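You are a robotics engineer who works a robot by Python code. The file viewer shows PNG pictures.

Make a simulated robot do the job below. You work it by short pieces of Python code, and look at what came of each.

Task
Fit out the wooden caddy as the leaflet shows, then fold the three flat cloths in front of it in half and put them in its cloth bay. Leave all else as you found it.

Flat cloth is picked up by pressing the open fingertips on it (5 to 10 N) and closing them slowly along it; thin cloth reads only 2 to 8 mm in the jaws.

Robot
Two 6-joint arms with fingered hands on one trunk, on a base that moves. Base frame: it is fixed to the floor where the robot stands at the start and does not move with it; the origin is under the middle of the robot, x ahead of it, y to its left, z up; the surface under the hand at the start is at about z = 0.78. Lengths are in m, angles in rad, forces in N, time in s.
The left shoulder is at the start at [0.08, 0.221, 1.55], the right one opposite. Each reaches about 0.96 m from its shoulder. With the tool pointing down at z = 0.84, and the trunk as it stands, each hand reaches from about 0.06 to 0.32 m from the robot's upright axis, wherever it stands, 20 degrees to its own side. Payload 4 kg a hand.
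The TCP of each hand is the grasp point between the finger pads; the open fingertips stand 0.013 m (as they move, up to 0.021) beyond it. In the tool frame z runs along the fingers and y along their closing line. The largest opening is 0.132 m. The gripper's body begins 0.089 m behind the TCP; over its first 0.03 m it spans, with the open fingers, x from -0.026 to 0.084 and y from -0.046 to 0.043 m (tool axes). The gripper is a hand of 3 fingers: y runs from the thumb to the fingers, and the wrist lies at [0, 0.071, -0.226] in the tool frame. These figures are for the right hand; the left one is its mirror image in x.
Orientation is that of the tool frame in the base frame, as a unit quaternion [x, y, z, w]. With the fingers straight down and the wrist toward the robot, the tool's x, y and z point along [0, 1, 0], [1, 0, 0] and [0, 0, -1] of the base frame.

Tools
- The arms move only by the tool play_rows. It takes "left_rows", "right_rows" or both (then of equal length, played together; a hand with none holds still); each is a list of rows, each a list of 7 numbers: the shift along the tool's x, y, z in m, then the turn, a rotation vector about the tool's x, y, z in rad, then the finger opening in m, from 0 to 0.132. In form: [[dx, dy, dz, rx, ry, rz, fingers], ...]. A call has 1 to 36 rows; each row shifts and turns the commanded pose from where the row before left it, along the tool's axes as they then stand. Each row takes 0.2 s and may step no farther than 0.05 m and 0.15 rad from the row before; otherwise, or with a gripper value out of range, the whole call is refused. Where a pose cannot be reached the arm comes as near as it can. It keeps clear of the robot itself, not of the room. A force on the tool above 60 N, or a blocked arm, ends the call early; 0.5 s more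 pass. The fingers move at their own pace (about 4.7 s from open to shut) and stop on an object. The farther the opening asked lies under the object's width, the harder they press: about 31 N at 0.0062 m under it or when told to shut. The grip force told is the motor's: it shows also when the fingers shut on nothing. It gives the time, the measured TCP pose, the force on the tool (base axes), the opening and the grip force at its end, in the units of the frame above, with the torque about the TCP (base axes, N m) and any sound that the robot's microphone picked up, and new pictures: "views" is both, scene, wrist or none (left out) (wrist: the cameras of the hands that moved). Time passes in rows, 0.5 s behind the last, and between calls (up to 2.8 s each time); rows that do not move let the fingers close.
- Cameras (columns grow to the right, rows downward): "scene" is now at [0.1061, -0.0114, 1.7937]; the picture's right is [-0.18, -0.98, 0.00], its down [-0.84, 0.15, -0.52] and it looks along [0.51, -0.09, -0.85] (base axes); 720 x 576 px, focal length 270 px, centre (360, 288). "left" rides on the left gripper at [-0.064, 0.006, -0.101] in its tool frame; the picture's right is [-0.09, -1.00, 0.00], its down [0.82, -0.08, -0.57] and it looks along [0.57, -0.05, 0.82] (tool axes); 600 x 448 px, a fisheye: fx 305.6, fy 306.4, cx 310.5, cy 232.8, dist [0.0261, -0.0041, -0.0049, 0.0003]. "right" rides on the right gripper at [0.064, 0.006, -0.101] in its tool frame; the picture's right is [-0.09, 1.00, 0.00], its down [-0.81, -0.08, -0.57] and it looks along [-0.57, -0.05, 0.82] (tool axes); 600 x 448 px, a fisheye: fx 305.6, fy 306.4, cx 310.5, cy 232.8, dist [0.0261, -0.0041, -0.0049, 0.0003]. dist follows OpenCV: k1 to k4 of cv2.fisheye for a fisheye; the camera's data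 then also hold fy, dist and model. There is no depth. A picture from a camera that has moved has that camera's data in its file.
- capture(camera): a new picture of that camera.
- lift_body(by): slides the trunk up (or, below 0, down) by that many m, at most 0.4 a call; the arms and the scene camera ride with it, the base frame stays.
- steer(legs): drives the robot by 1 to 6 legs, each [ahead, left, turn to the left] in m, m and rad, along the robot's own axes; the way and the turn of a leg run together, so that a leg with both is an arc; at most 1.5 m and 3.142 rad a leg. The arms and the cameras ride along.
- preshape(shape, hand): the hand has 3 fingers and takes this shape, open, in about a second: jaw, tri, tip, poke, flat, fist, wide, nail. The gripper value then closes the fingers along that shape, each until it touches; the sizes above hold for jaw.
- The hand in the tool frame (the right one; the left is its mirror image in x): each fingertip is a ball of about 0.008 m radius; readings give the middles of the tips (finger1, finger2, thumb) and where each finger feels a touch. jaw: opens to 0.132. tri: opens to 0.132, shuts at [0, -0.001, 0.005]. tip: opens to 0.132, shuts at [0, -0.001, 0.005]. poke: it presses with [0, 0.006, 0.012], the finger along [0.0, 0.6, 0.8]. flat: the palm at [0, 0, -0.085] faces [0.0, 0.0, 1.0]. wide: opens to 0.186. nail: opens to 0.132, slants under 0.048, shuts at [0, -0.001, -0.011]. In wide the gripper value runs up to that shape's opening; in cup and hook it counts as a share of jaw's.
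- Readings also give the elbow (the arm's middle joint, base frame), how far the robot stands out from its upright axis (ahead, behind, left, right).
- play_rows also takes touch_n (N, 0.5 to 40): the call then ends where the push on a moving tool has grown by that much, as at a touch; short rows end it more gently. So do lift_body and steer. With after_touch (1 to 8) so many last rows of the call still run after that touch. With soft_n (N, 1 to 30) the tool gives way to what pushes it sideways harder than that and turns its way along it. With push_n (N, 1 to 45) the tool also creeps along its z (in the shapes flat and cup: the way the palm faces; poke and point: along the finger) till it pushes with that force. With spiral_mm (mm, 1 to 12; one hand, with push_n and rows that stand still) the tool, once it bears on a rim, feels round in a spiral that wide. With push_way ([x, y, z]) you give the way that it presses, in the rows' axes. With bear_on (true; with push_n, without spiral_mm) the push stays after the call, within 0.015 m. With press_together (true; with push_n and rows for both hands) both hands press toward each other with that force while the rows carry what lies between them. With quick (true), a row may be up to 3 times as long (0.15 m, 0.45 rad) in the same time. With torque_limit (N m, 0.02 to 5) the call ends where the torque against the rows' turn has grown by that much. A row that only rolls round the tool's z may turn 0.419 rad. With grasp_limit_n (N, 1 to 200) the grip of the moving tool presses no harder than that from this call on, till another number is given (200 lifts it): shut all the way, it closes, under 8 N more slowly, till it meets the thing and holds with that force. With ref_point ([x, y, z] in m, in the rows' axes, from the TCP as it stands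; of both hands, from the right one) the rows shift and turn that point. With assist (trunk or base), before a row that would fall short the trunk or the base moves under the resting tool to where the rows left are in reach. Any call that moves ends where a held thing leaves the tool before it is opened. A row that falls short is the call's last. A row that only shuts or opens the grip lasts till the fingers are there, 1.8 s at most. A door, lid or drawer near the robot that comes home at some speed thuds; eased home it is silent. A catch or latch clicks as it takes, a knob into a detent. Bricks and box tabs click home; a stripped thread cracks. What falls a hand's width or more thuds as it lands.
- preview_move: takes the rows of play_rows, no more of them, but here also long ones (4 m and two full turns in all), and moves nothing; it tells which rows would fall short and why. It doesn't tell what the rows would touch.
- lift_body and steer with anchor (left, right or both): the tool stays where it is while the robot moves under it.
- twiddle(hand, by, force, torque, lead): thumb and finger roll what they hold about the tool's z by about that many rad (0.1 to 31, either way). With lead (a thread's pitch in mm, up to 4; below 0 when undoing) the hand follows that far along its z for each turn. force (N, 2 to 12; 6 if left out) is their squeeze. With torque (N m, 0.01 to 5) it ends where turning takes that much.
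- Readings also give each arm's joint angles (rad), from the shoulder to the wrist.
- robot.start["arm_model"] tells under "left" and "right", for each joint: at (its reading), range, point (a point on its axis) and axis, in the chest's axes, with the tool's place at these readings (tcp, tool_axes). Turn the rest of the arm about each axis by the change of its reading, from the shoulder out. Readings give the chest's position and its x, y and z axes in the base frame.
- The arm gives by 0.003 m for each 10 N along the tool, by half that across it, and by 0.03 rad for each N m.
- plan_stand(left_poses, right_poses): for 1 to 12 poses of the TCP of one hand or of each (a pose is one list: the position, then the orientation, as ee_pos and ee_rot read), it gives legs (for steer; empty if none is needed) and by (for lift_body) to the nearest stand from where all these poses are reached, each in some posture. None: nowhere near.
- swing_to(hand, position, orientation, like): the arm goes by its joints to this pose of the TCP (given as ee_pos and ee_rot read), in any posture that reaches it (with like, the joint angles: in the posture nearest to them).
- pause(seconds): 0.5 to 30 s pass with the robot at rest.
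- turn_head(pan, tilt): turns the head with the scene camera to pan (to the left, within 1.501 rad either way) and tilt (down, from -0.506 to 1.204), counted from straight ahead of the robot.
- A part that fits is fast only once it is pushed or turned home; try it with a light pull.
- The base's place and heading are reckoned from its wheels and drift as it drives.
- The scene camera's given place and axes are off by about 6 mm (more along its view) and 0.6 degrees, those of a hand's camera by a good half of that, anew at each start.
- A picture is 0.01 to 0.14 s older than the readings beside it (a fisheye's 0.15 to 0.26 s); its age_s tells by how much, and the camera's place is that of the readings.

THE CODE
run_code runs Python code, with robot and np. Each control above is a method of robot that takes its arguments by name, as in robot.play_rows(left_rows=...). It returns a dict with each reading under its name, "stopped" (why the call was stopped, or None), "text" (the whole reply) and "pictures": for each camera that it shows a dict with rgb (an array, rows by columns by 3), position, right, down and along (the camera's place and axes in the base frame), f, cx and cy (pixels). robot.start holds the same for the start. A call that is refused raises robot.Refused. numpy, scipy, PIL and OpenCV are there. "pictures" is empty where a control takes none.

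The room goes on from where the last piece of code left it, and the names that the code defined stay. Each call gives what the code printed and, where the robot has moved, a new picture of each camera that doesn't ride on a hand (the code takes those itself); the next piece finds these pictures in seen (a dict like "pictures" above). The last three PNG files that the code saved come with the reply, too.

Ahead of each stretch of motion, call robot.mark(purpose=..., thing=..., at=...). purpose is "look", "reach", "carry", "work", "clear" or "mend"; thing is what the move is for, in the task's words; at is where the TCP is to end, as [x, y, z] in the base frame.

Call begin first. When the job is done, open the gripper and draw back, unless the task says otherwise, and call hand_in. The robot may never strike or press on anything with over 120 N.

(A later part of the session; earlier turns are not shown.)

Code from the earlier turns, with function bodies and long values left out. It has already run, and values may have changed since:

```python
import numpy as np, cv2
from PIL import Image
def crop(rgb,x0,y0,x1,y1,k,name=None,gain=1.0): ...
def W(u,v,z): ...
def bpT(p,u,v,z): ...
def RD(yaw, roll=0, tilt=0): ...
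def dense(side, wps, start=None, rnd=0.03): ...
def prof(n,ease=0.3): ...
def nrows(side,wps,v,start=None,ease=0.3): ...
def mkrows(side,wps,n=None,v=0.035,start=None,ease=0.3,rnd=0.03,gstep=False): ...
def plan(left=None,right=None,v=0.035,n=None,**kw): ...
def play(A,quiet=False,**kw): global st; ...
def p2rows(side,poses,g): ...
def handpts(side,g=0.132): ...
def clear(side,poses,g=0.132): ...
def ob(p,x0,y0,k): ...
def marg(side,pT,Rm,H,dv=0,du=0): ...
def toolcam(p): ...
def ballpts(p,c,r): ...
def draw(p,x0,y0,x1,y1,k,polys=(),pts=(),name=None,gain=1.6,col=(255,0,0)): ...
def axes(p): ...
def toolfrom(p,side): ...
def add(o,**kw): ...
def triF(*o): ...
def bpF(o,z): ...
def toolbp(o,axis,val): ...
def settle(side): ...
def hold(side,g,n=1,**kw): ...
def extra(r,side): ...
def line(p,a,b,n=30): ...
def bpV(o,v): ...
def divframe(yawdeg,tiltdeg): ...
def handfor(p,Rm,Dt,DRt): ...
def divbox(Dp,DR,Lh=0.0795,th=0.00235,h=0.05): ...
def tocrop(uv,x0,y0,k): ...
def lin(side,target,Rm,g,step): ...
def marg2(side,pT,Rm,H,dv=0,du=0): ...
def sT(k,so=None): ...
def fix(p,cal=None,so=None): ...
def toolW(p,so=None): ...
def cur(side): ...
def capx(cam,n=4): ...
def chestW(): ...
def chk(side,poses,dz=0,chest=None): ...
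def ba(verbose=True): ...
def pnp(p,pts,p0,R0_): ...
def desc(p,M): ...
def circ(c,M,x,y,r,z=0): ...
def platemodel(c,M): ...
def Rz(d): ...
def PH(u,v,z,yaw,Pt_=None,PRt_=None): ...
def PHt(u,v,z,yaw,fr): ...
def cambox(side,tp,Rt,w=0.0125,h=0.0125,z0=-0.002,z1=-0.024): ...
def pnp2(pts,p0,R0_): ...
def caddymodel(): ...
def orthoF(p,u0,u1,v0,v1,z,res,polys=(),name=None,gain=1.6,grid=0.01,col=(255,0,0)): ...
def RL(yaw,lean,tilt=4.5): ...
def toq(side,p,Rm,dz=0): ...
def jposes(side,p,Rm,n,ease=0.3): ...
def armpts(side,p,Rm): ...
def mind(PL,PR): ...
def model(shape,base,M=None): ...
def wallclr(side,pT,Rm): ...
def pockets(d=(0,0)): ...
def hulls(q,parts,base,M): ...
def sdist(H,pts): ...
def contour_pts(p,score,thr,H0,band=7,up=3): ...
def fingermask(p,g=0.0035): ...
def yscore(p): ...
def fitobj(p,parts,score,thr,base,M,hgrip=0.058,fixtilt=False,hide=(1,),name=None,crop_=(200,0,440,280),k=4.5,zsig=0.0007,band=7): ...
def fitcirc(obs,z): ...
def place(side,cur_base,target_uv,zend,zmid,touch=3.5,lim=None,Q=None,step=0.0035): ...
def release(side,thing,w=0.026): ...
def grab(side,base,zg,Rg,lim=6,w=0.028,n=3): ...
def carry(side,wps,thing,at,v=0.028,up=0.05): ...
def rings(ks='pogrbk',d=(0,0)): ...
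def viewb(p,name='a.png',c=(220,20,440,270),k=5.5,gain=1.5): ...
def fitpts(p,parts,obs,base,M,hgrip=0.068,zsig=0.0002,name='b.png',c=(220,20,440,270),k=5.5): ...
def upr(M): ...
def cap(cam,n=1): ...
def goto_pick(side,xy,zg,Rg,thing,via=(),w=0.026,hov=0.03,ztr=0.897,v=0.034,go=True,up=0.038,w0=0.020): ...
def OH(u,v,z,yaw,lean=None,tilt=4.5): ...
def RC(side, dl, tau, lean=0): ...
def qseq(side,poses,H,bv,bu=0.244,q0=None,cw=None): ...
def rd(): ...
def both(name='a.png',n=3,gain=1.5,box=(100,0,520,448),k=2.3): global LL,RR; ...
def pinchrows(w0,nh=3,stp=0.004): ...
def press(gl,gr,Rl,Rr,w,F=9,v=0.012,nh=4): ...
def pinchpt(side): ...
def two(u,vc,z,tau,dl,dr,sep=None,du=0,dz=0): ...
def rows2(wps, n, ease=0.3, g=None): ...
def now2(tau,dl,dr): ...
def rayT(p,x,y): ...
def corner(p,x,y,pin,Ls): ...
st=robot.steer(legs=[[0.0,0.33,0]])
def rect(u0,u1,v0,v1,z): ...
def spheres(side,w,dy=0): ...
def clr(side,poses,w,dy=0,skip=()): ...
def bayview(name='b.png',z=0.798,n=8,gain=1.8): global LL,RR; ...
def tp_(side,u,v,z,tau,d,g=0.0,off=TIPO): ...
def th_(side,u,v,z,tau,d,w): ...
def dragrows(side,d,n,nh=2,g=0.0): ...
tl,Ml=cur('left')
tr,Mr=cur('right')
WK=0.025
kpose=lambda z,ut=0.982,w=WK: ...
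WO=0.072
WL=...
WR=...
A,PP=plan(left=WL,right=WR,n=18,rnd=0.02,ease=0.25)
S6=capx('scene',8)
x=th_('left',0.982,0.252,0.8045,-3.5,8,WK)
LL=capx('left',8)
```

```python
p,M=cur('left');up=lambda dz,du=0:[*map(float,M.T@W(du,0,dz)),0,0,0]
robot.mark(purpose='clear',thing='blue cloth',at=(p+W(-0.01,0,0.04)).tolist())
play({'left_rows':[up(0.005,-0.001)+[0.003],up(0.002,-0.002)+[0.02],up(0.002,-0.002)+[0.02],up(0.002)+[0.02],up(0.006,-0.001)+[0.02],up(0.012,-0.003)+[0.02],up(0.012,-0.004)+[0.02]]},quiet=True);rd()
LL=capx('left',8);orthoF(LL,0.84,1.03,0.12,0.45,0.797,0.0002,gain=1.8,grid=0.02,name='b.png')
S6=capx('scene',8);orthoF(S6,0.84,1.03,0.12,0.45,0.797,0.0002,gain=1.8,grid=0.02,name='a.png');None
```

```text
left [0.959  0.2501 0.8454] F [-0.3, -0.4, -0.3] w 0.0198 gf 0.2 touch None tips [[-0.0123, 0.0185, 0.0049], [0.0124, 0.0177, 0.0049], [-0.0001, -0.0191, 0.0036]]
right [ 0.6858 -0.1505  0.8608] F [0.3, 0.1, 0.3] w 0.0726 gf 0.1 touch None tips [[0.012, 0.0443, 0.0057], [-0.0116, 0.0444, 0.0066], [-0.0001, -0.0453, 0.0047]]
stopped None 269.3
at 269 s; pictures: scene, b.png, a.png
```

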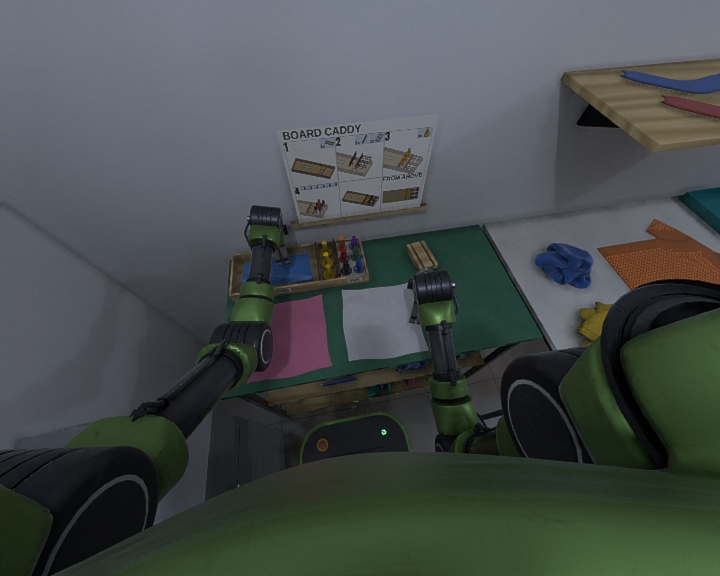

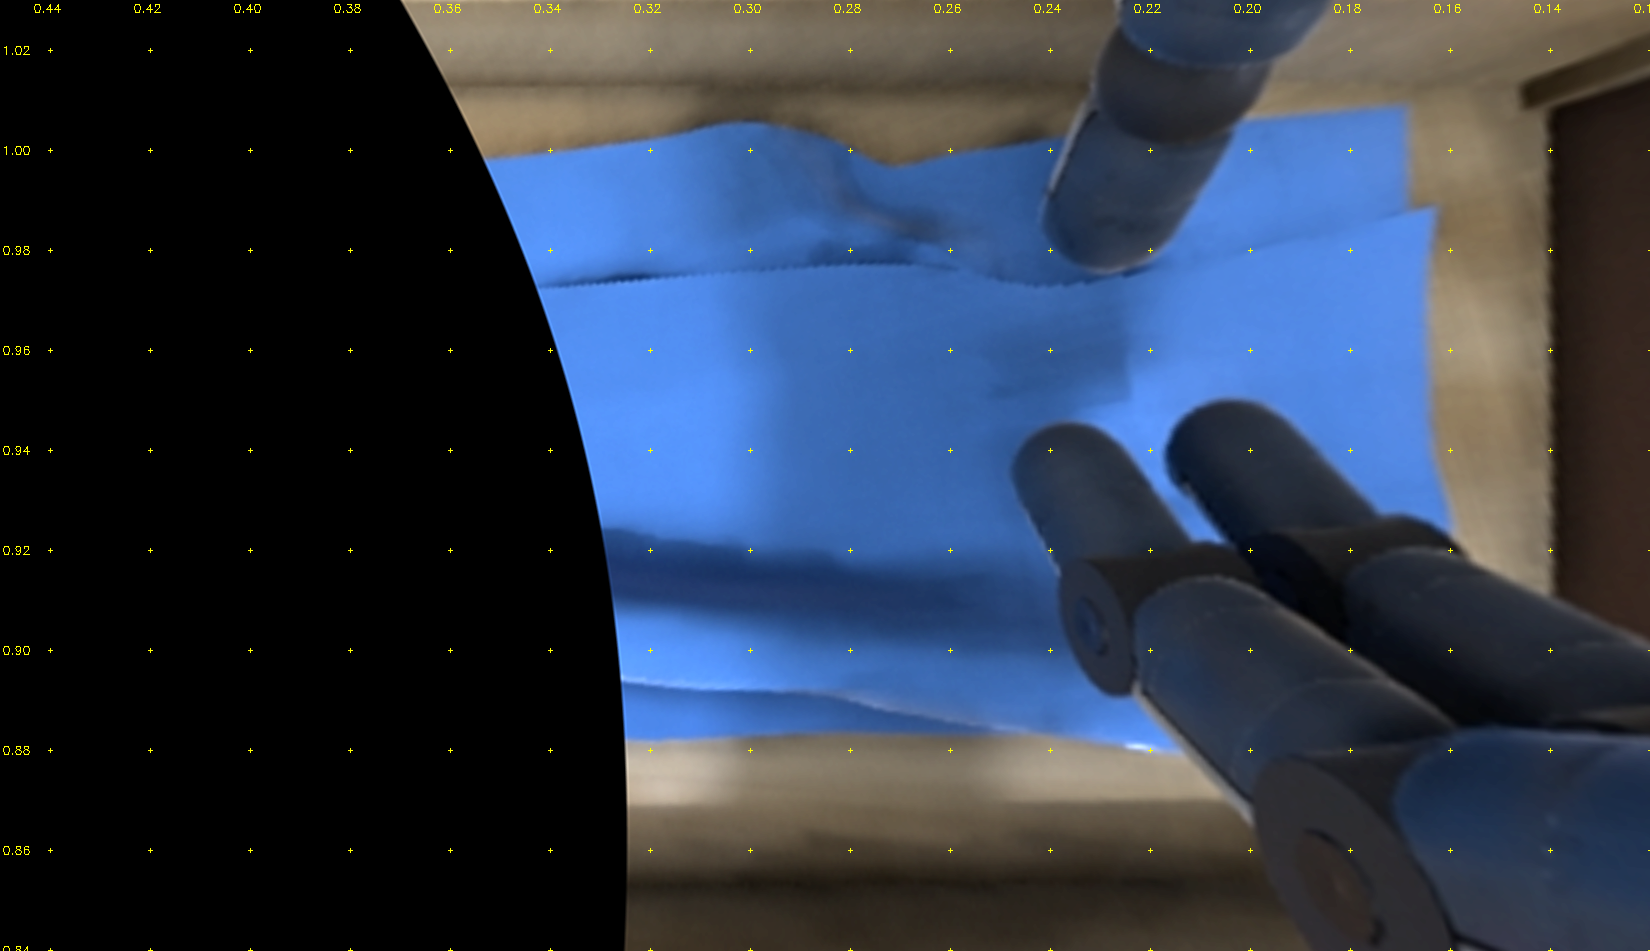

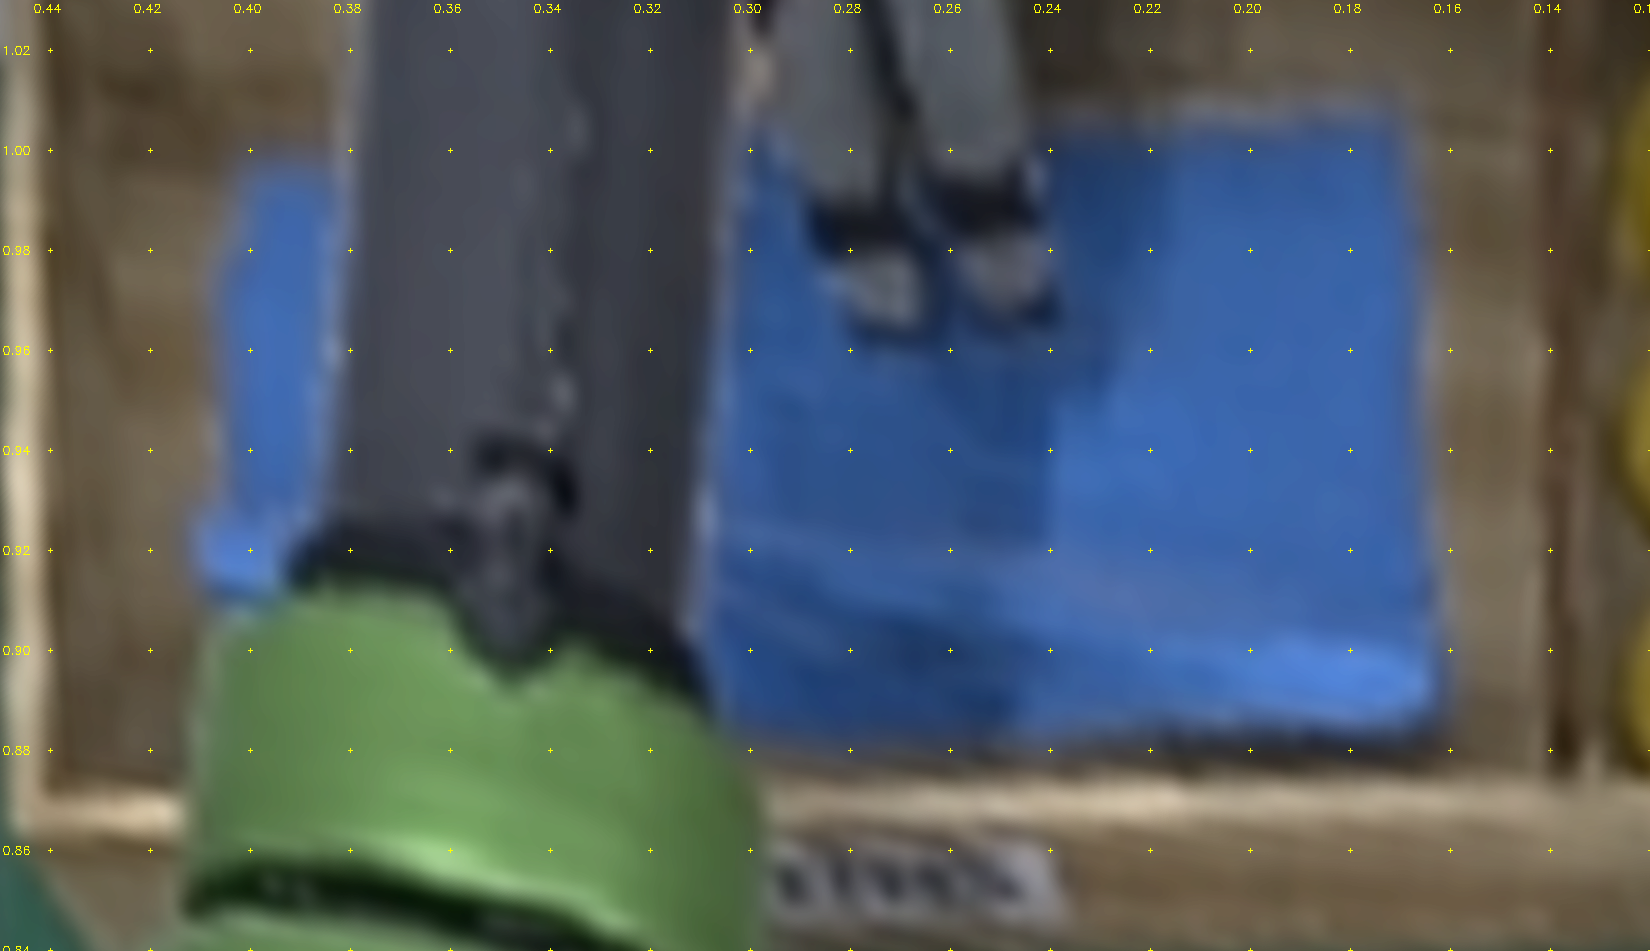

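```python
WO=0.062
tl,Ml=cur('left')
Rl=RC('left',0,0);Rr=RC('right',20,0)
A,PP=plan(left=[(W(0.90,0.245,0.872),RC('left',8,3),0.03),(W(0.80,0.19,0.875),RC('left',5,0),WO),(W(0.697,0.05,0.858),Rl,WO)],v=0.036,rnd=0.04)
for i,r_ in enumerate(A['left_rows']): r_[6]=0.02 if i<2 else WO
print(clr('left',PP['left'][:3],0.025),clr('left',PP['left'][3:],WO),mind(PP['left'],[cur('right')]*len(PP['left'])).min())
robot.mark(purpose='reach',thing='white cloth',at=W(0.697,0.05,0.797).tolist())
play(A,quiet=True);rd()
LL=capx('left',4);RR=capx('right',4)
a=orthoF(LL,0.55,0.86,-0.22,0.14,0.783,0.0004,gain=1.2,grid=0.02);b=orthoF(RR,0.55,0.86,-0.22,0.14,0.783,0.0004,gain=1.2,grid=0.02)
Image.fromarray(np.hstack([a,b])).save('a.png')
S7=capx('scene',10);orthoF(S7,0.84,1.05,0.10,0.46,0.797,0.00022,gain=1.8,grid=0.02,name='b.png');None
```

```text
left rows 13 min margin 0.17 at 0 end 0.53 [-0.74  0.12  0.    1.86 -0.45 -1.43 -2.48]
[('wall', (0.0231, 0)), ('back', (0.0339, 0)), ('front', (0.0364, 2))] [('front', (0.0314, 0)), ('div', (0.0406, 4)), ('pegs', (0.0566, 4))] 0.17
left [0.6966 0.0513 0.8592] F [0.5, -0.6, 0.1] w 0.0618 gf 0.1 touch None tips [[-0.0122, 0.0391, 0.0053], [0.0122, 0.0391, 0.0042], [-0.0014, -0.0399, 0.0037]]
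right [ 0.6859 -0.1509  0.8607] F [0.3, 0.3, 0.3] w 0.0726 gf 0.1 touch None tips [[0.012, 0.0443, 0.0057], [-0.0116, 0.0444, 0.0066], [-0.0001, -0.0453, 0.0047]]
stopped None 272.3
at 272 s; pictures: scene, a.png, b.png
```

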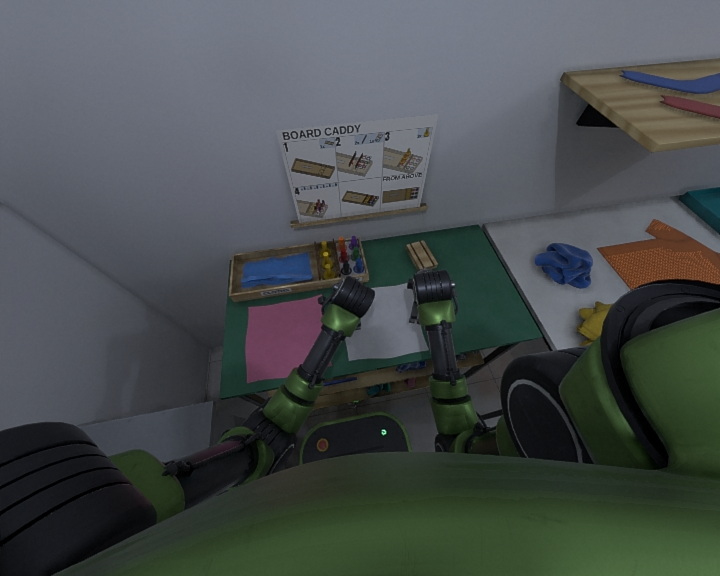

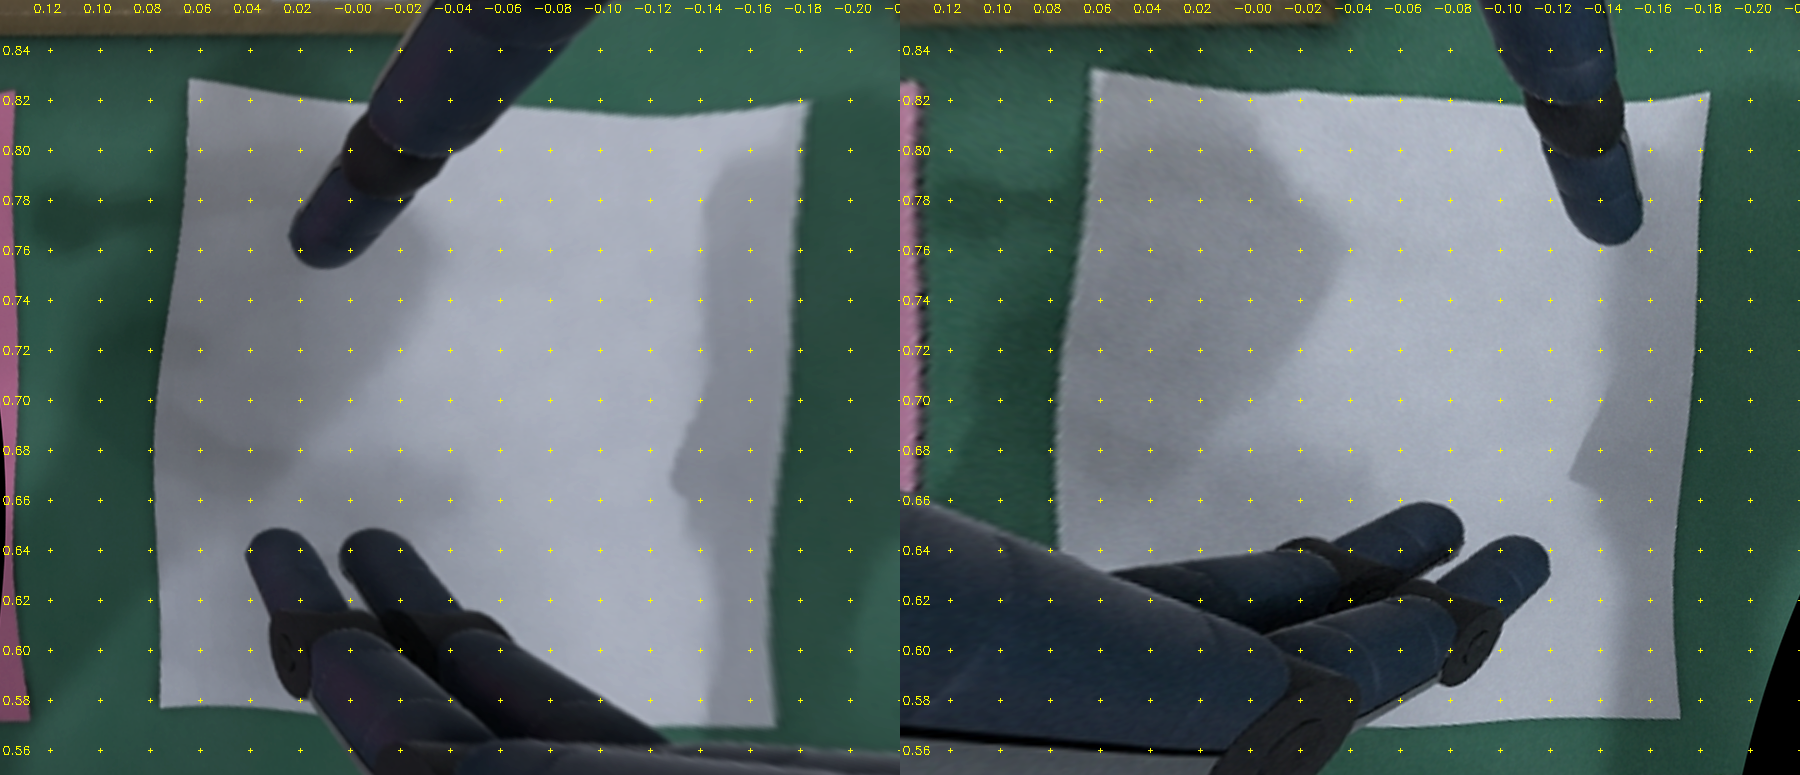

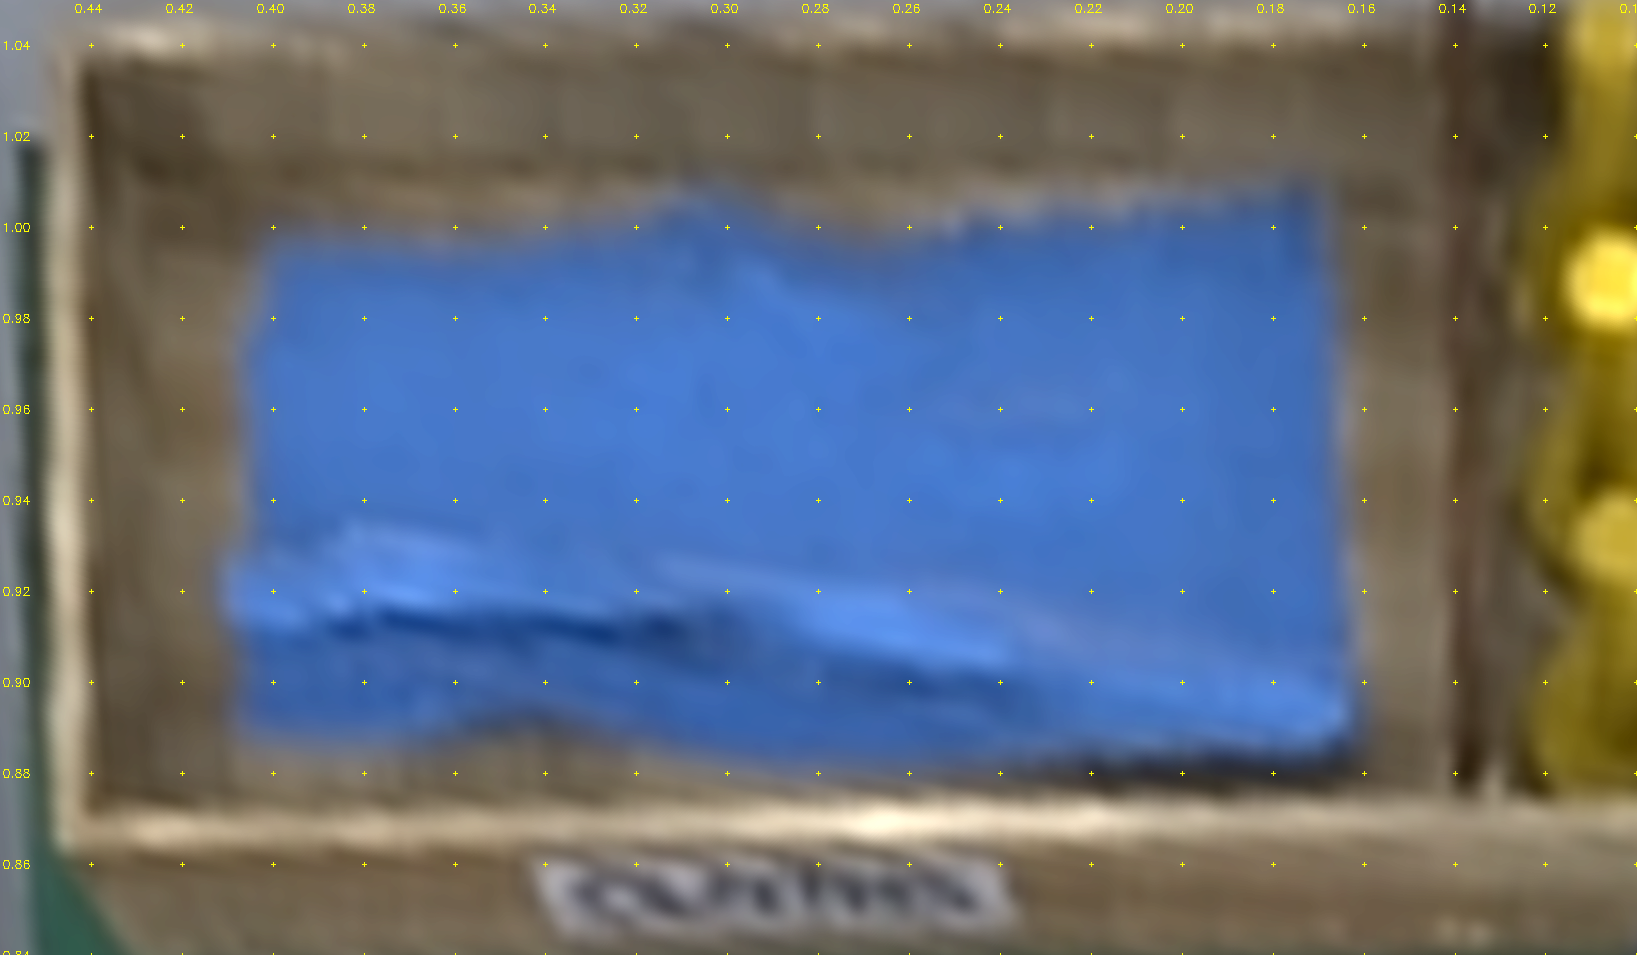

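```python
Rl=RC('left',0,0);Rr=RC('right',19,0)
robot.mark(purpose='reach',thing='white cloth',at=W(0.6935,0.05,0.796).tolist())
press(W(0.6935,0.049,0.7975),W(0.685,-0.149,0.7968),Rl,Rr,WO,v=0.018,nh=3)
if min(st['left_force'][2],st['right_force'][2])>5:
    rows=[[0,0,0,0,0,0,0.0]]*2
    play({'left_rows':rows,'right_rows':rows},quiet=True,grasp_limit_n=14);rd();print(st.get('left_mean force'),st.get('right_mean force'))
both(n=4,gain=1.2)
a=orthoF(LL,0.57,0.84,-0.22,0.12,0.783,0.00036,gain=1.2,grid=0.02);b=orthoF(RR,0.57,0.84,-0.22,0.12,0.783,0.00036,gain=1.2,grid=0.02)
Image.fromarray(np.hstack([a,b])).save('b.png')
```

```text
left rows 5 min margin 0.53 at 0 end 0.61 [-0.74  0.08  0.    1.73 -0.47 -1.28 -2.39]
right rows 5 min margin 0.19 at 0 end 0.19 [ 0.03 -0.22  0.    2.04 -0.22 -1.15 -2.81]
left [0.6932 0.0481 0.7956] F [-0.4, -1.3, 11.1] w 0.0618 gf 0.1 touch None tips [[-0.0122, 0.0391, 0.0053], [0.0122, 0.0391, 0.0042], [-0.0014, -0.0399, 0.0037]]
right [ 0.6847 -0.1482  0.7946] F [0.3, 0.0, 10.7] w 0.0618 gf 0.1 touch None tips [[0.0122, 0.0391, 0.0047], [-0.0122, 0.0396, 0.0055], [0.0001, -0.0396, 0.004]]
stopped None 274.7
left [0.6926 0.0473 0.7929] F [-1.0, -1.5, 2.6] w 0.0169 gf 13.7 touch None tips [[-0.0128, 0.0121, 0.0025], [0.0121, 0.0091, 0.0022], [0.0, -0.0076, -0.0011]]
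right [ 0.6863 -0.1488  0.7949] F [0.3, 0.1, 3.5] w 0.0277 gf 12.0 touch None tips [[0.0119, 0.0356, 0.0052], [-0.0118, 0.0216, 0.0049], [0.0002, -0.0164, 0.0049]]
stopped stopped in row 2 (right hand): the held thing left the tool; the commanded pose is now the measured one 277.0
[-2.71, -1.56, 9.73] [-2.52, 0.77, 10.33]
at 278 s; pictures: scene, a.png, b.png
```

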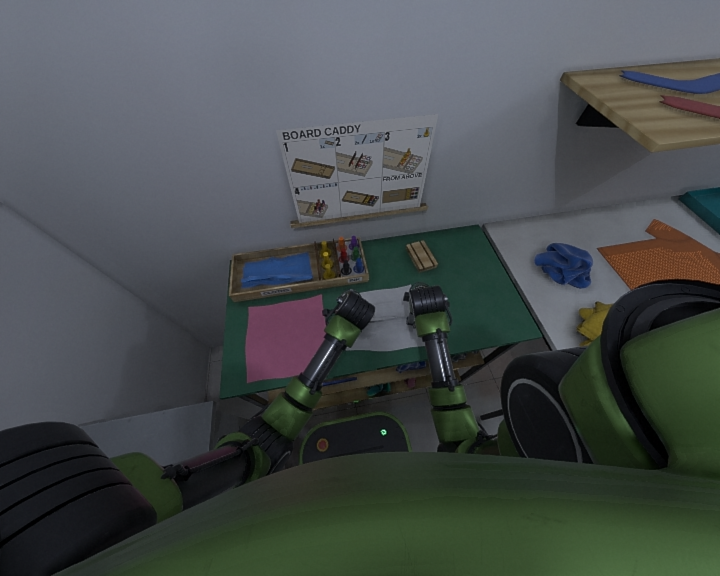

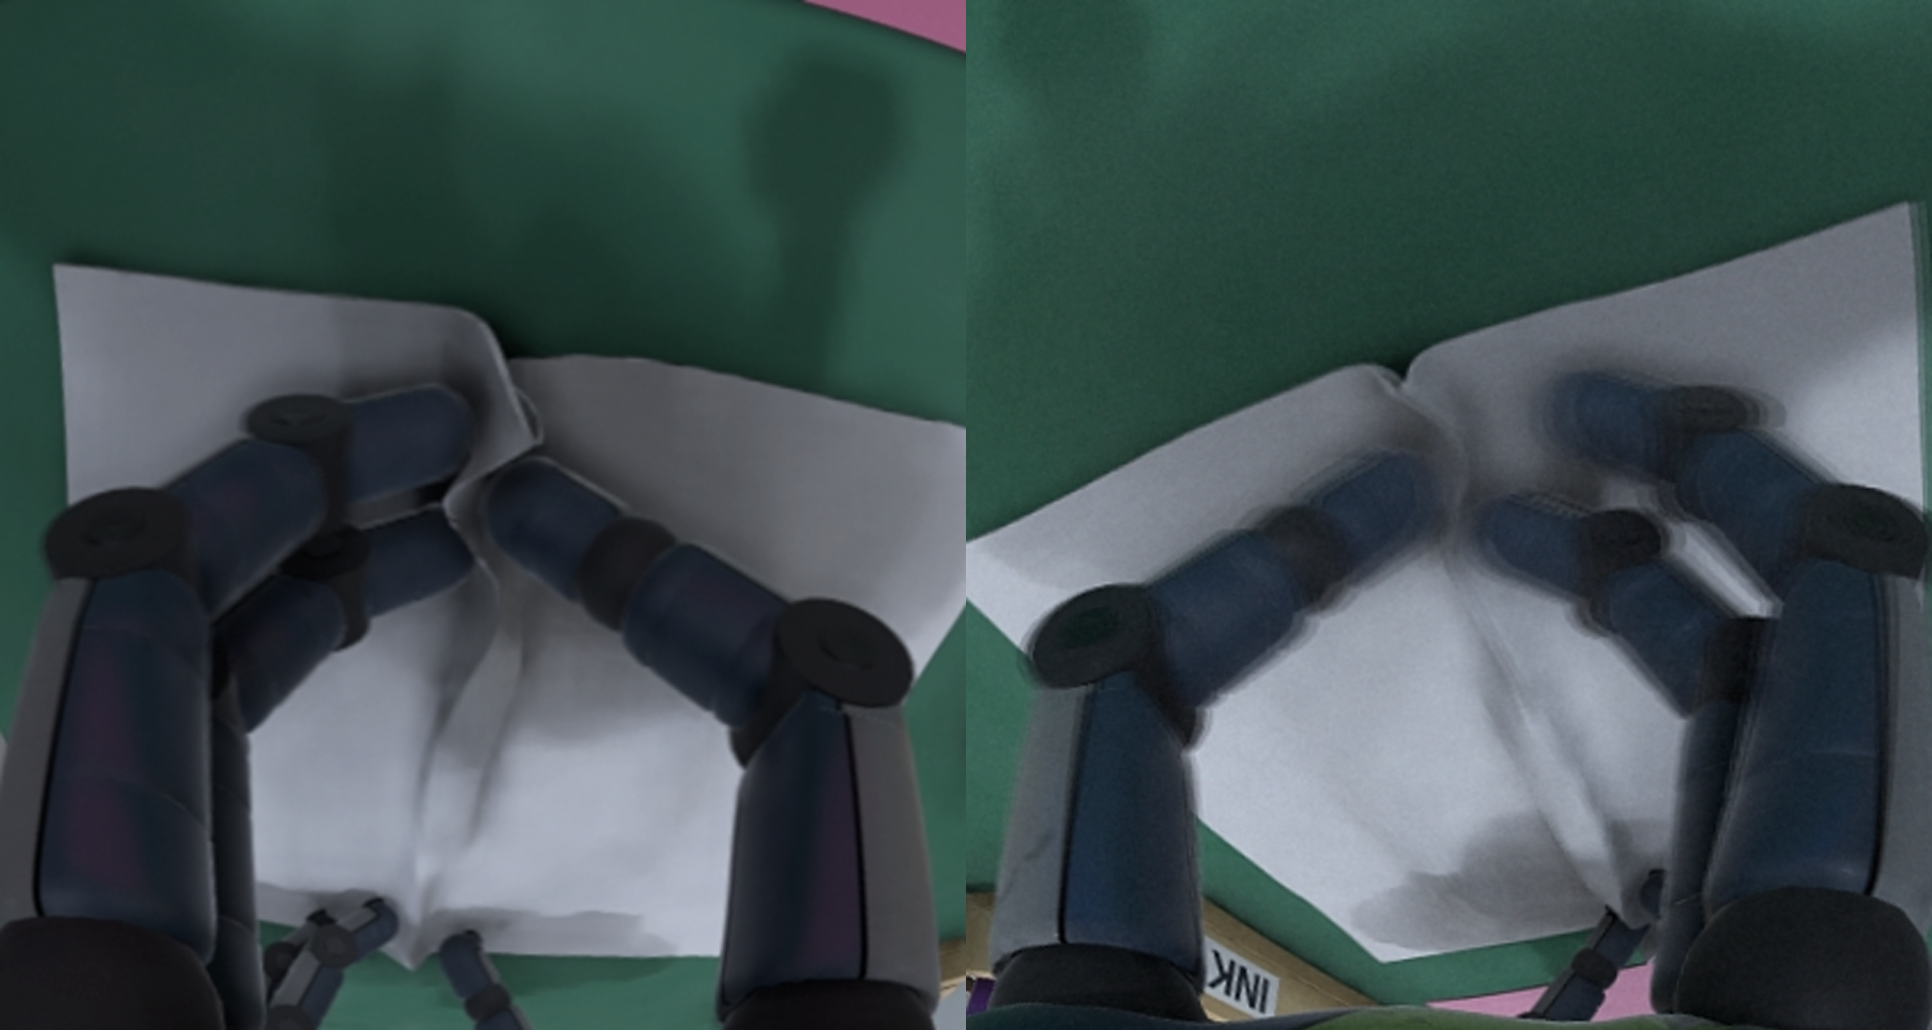

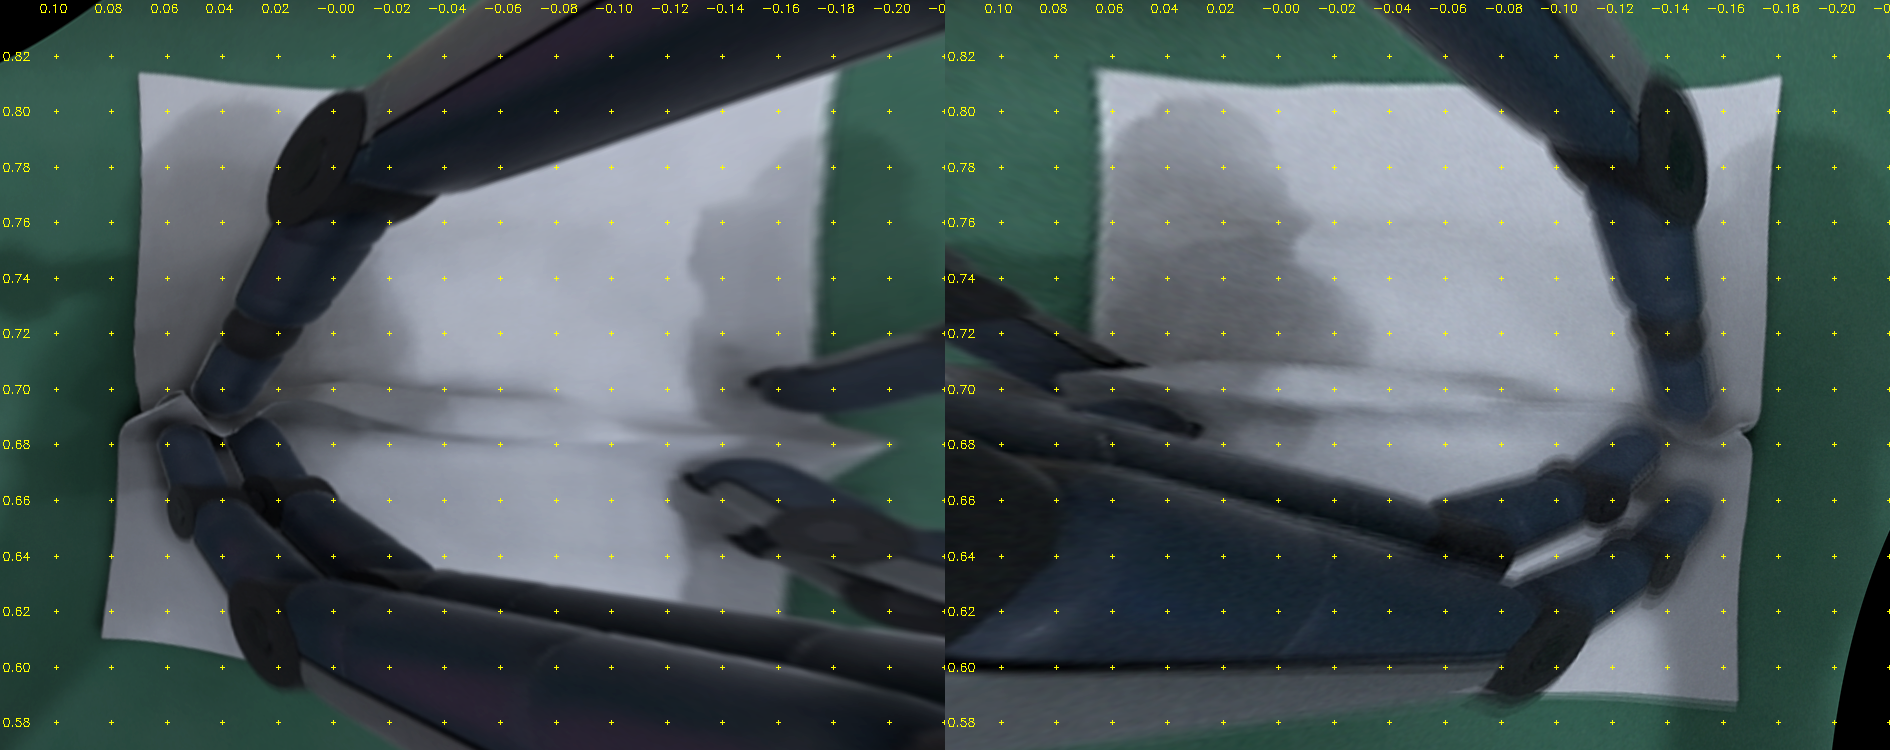

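```python
both(n=4,gain=1.5,box=(160,60,480,380),k=3)
a=orthoF(LL,0.57,0.84,-0.22,0.12,0.783,0.00036,gain=1.3,grid=0.02);b=orthoF(RR,0.57,0.84,-0.22,0.12,0.783,0.00036,gain=1.3,grid=0.02)
Image.fromarray(np.hstack([a,b])).save('b.png')
```

```text
at 278 s; pictures: a.png, b.png
```

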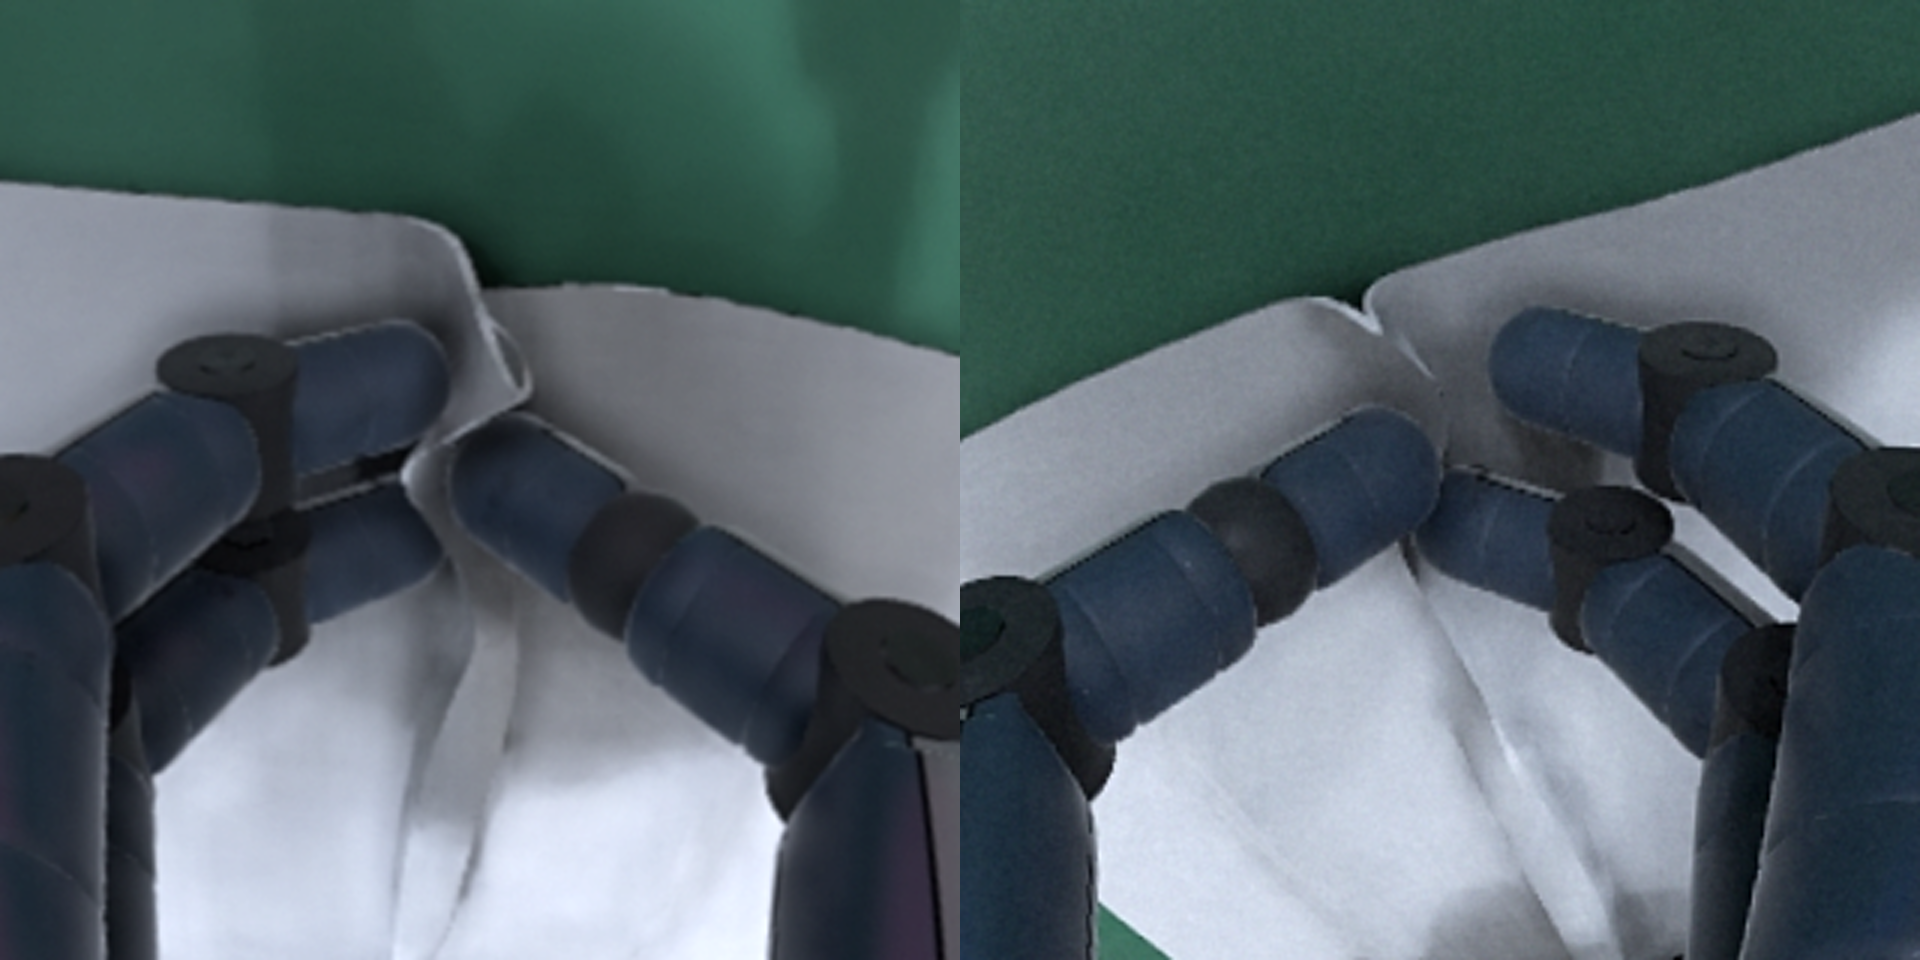

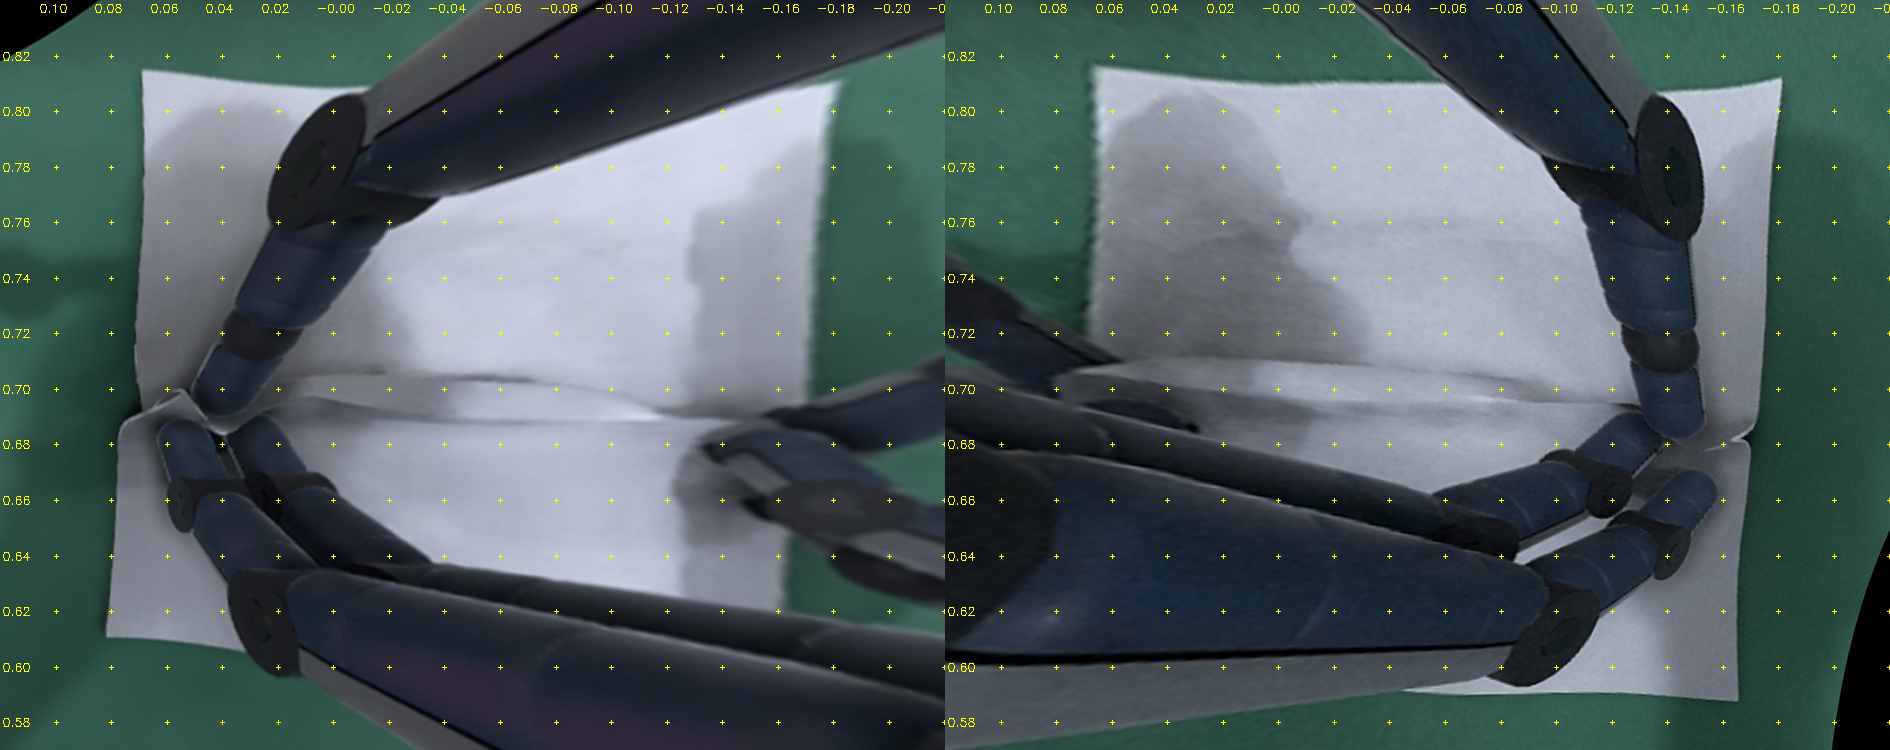

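```python
robot.mark(purpose='mend',thing='white cloth',at=W(0.705,0.049,0.806).tolist())
WO=0.054
Rl=RC('left',0,-1);Rr=RC('right',18,-1)
pr_,Mr_=cur('right');zr=[0,0,0,0,0,0]
play({'left_rows':[zr+[0.024]]*3,'right_rows':[[*map(float,Mr_.T@W(0,0,0.004)),0,0,0,0.0],zr+[0.024],zr+[0.024]]},quiet=True,grasp_limit_n=25);rd()
tl,Ml=cur('left');tr,Mr=cur('right')
A,PP=plan(left=[(tl+[0,0,0.011],Ml,0.024),(W(0.705,0.049,0.807),Rl,WO)],right=[(tr+[0,0,0.007],Mr,0.024),(W(0.699,-0.149,0.807),Rr,WO)],n=6,ease=0.1,rnd=0.004)
for s_ in ('left','right'):
    for i,r_ in enumerate(A[s_+'_rows']): r_[6]=WO if i>=2 else 0.024
play(A,quiet=True);rd()
both(n=4,gain=1.3)
a=orthoF(LL,0.57,0.84,-0.22,0.12,0.783,0.00036,gain=1.3,grid=0.02);b=orthoF(RR,0.57,0.84,-0.22,0.12,0.783,0.00036,gain=1.3,grid=0.02)
Image.fromarray(np.hstack([a,b])).save('b.png')
```

```text
left [0.6926 0.0479 0.7951] F [-1.1, -0.4, 5.3] w 0.0209 gf 0.0 touch None tips [[-0.0121, 0.0157, 0.0044], [0.0119, 0.0172, 0.0044], [0.0006, -0.015, 0.0023]]
right [ 0.6857 -0.1482  0.7986] F [0.5, -0.4, 0.1] w 0.0231 gf 0.0 touch None tips [[0.0121, 0.0204, 0.0052], [-0.0114, 0.0202, 0.005], [0.0002, -0.0209, 0.0042]]
stopped None 279.6
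left rows 6 min margin 0.57 at 5 end 0.57 [-0.72  0.11  0.    1.72 -0.44 -1.3  -2.43]
right rows 6 min margin 0.15 at 5 end 0.15 [ 0.04 -0.17  0.    2.03 -0.2  -1.2  -2.85]
left [0.7048 0.0494 0.8047] F [-0.4, -1.3, -0.1] w 0.0526 gf 0.0 touch None tips [[-0.0116, 0.035, 0.0049], [0.0118, 0.0342, 0.0049], [-0.0004, -0.0349, 0.0037]]
right [ 0.6992 -0.149   0.8064] F [0.3, -0.1, 0.2] w 0.053 gf 0.1 touch None tips [[0.0132, 0.0346, 0.0044], [-0.0116, 0.0359, 0.0043], [-0.0001, -0.036, 0.0043]]
stopped None 281.8
at 282 s; pictures: scene, a.png, b.png
```

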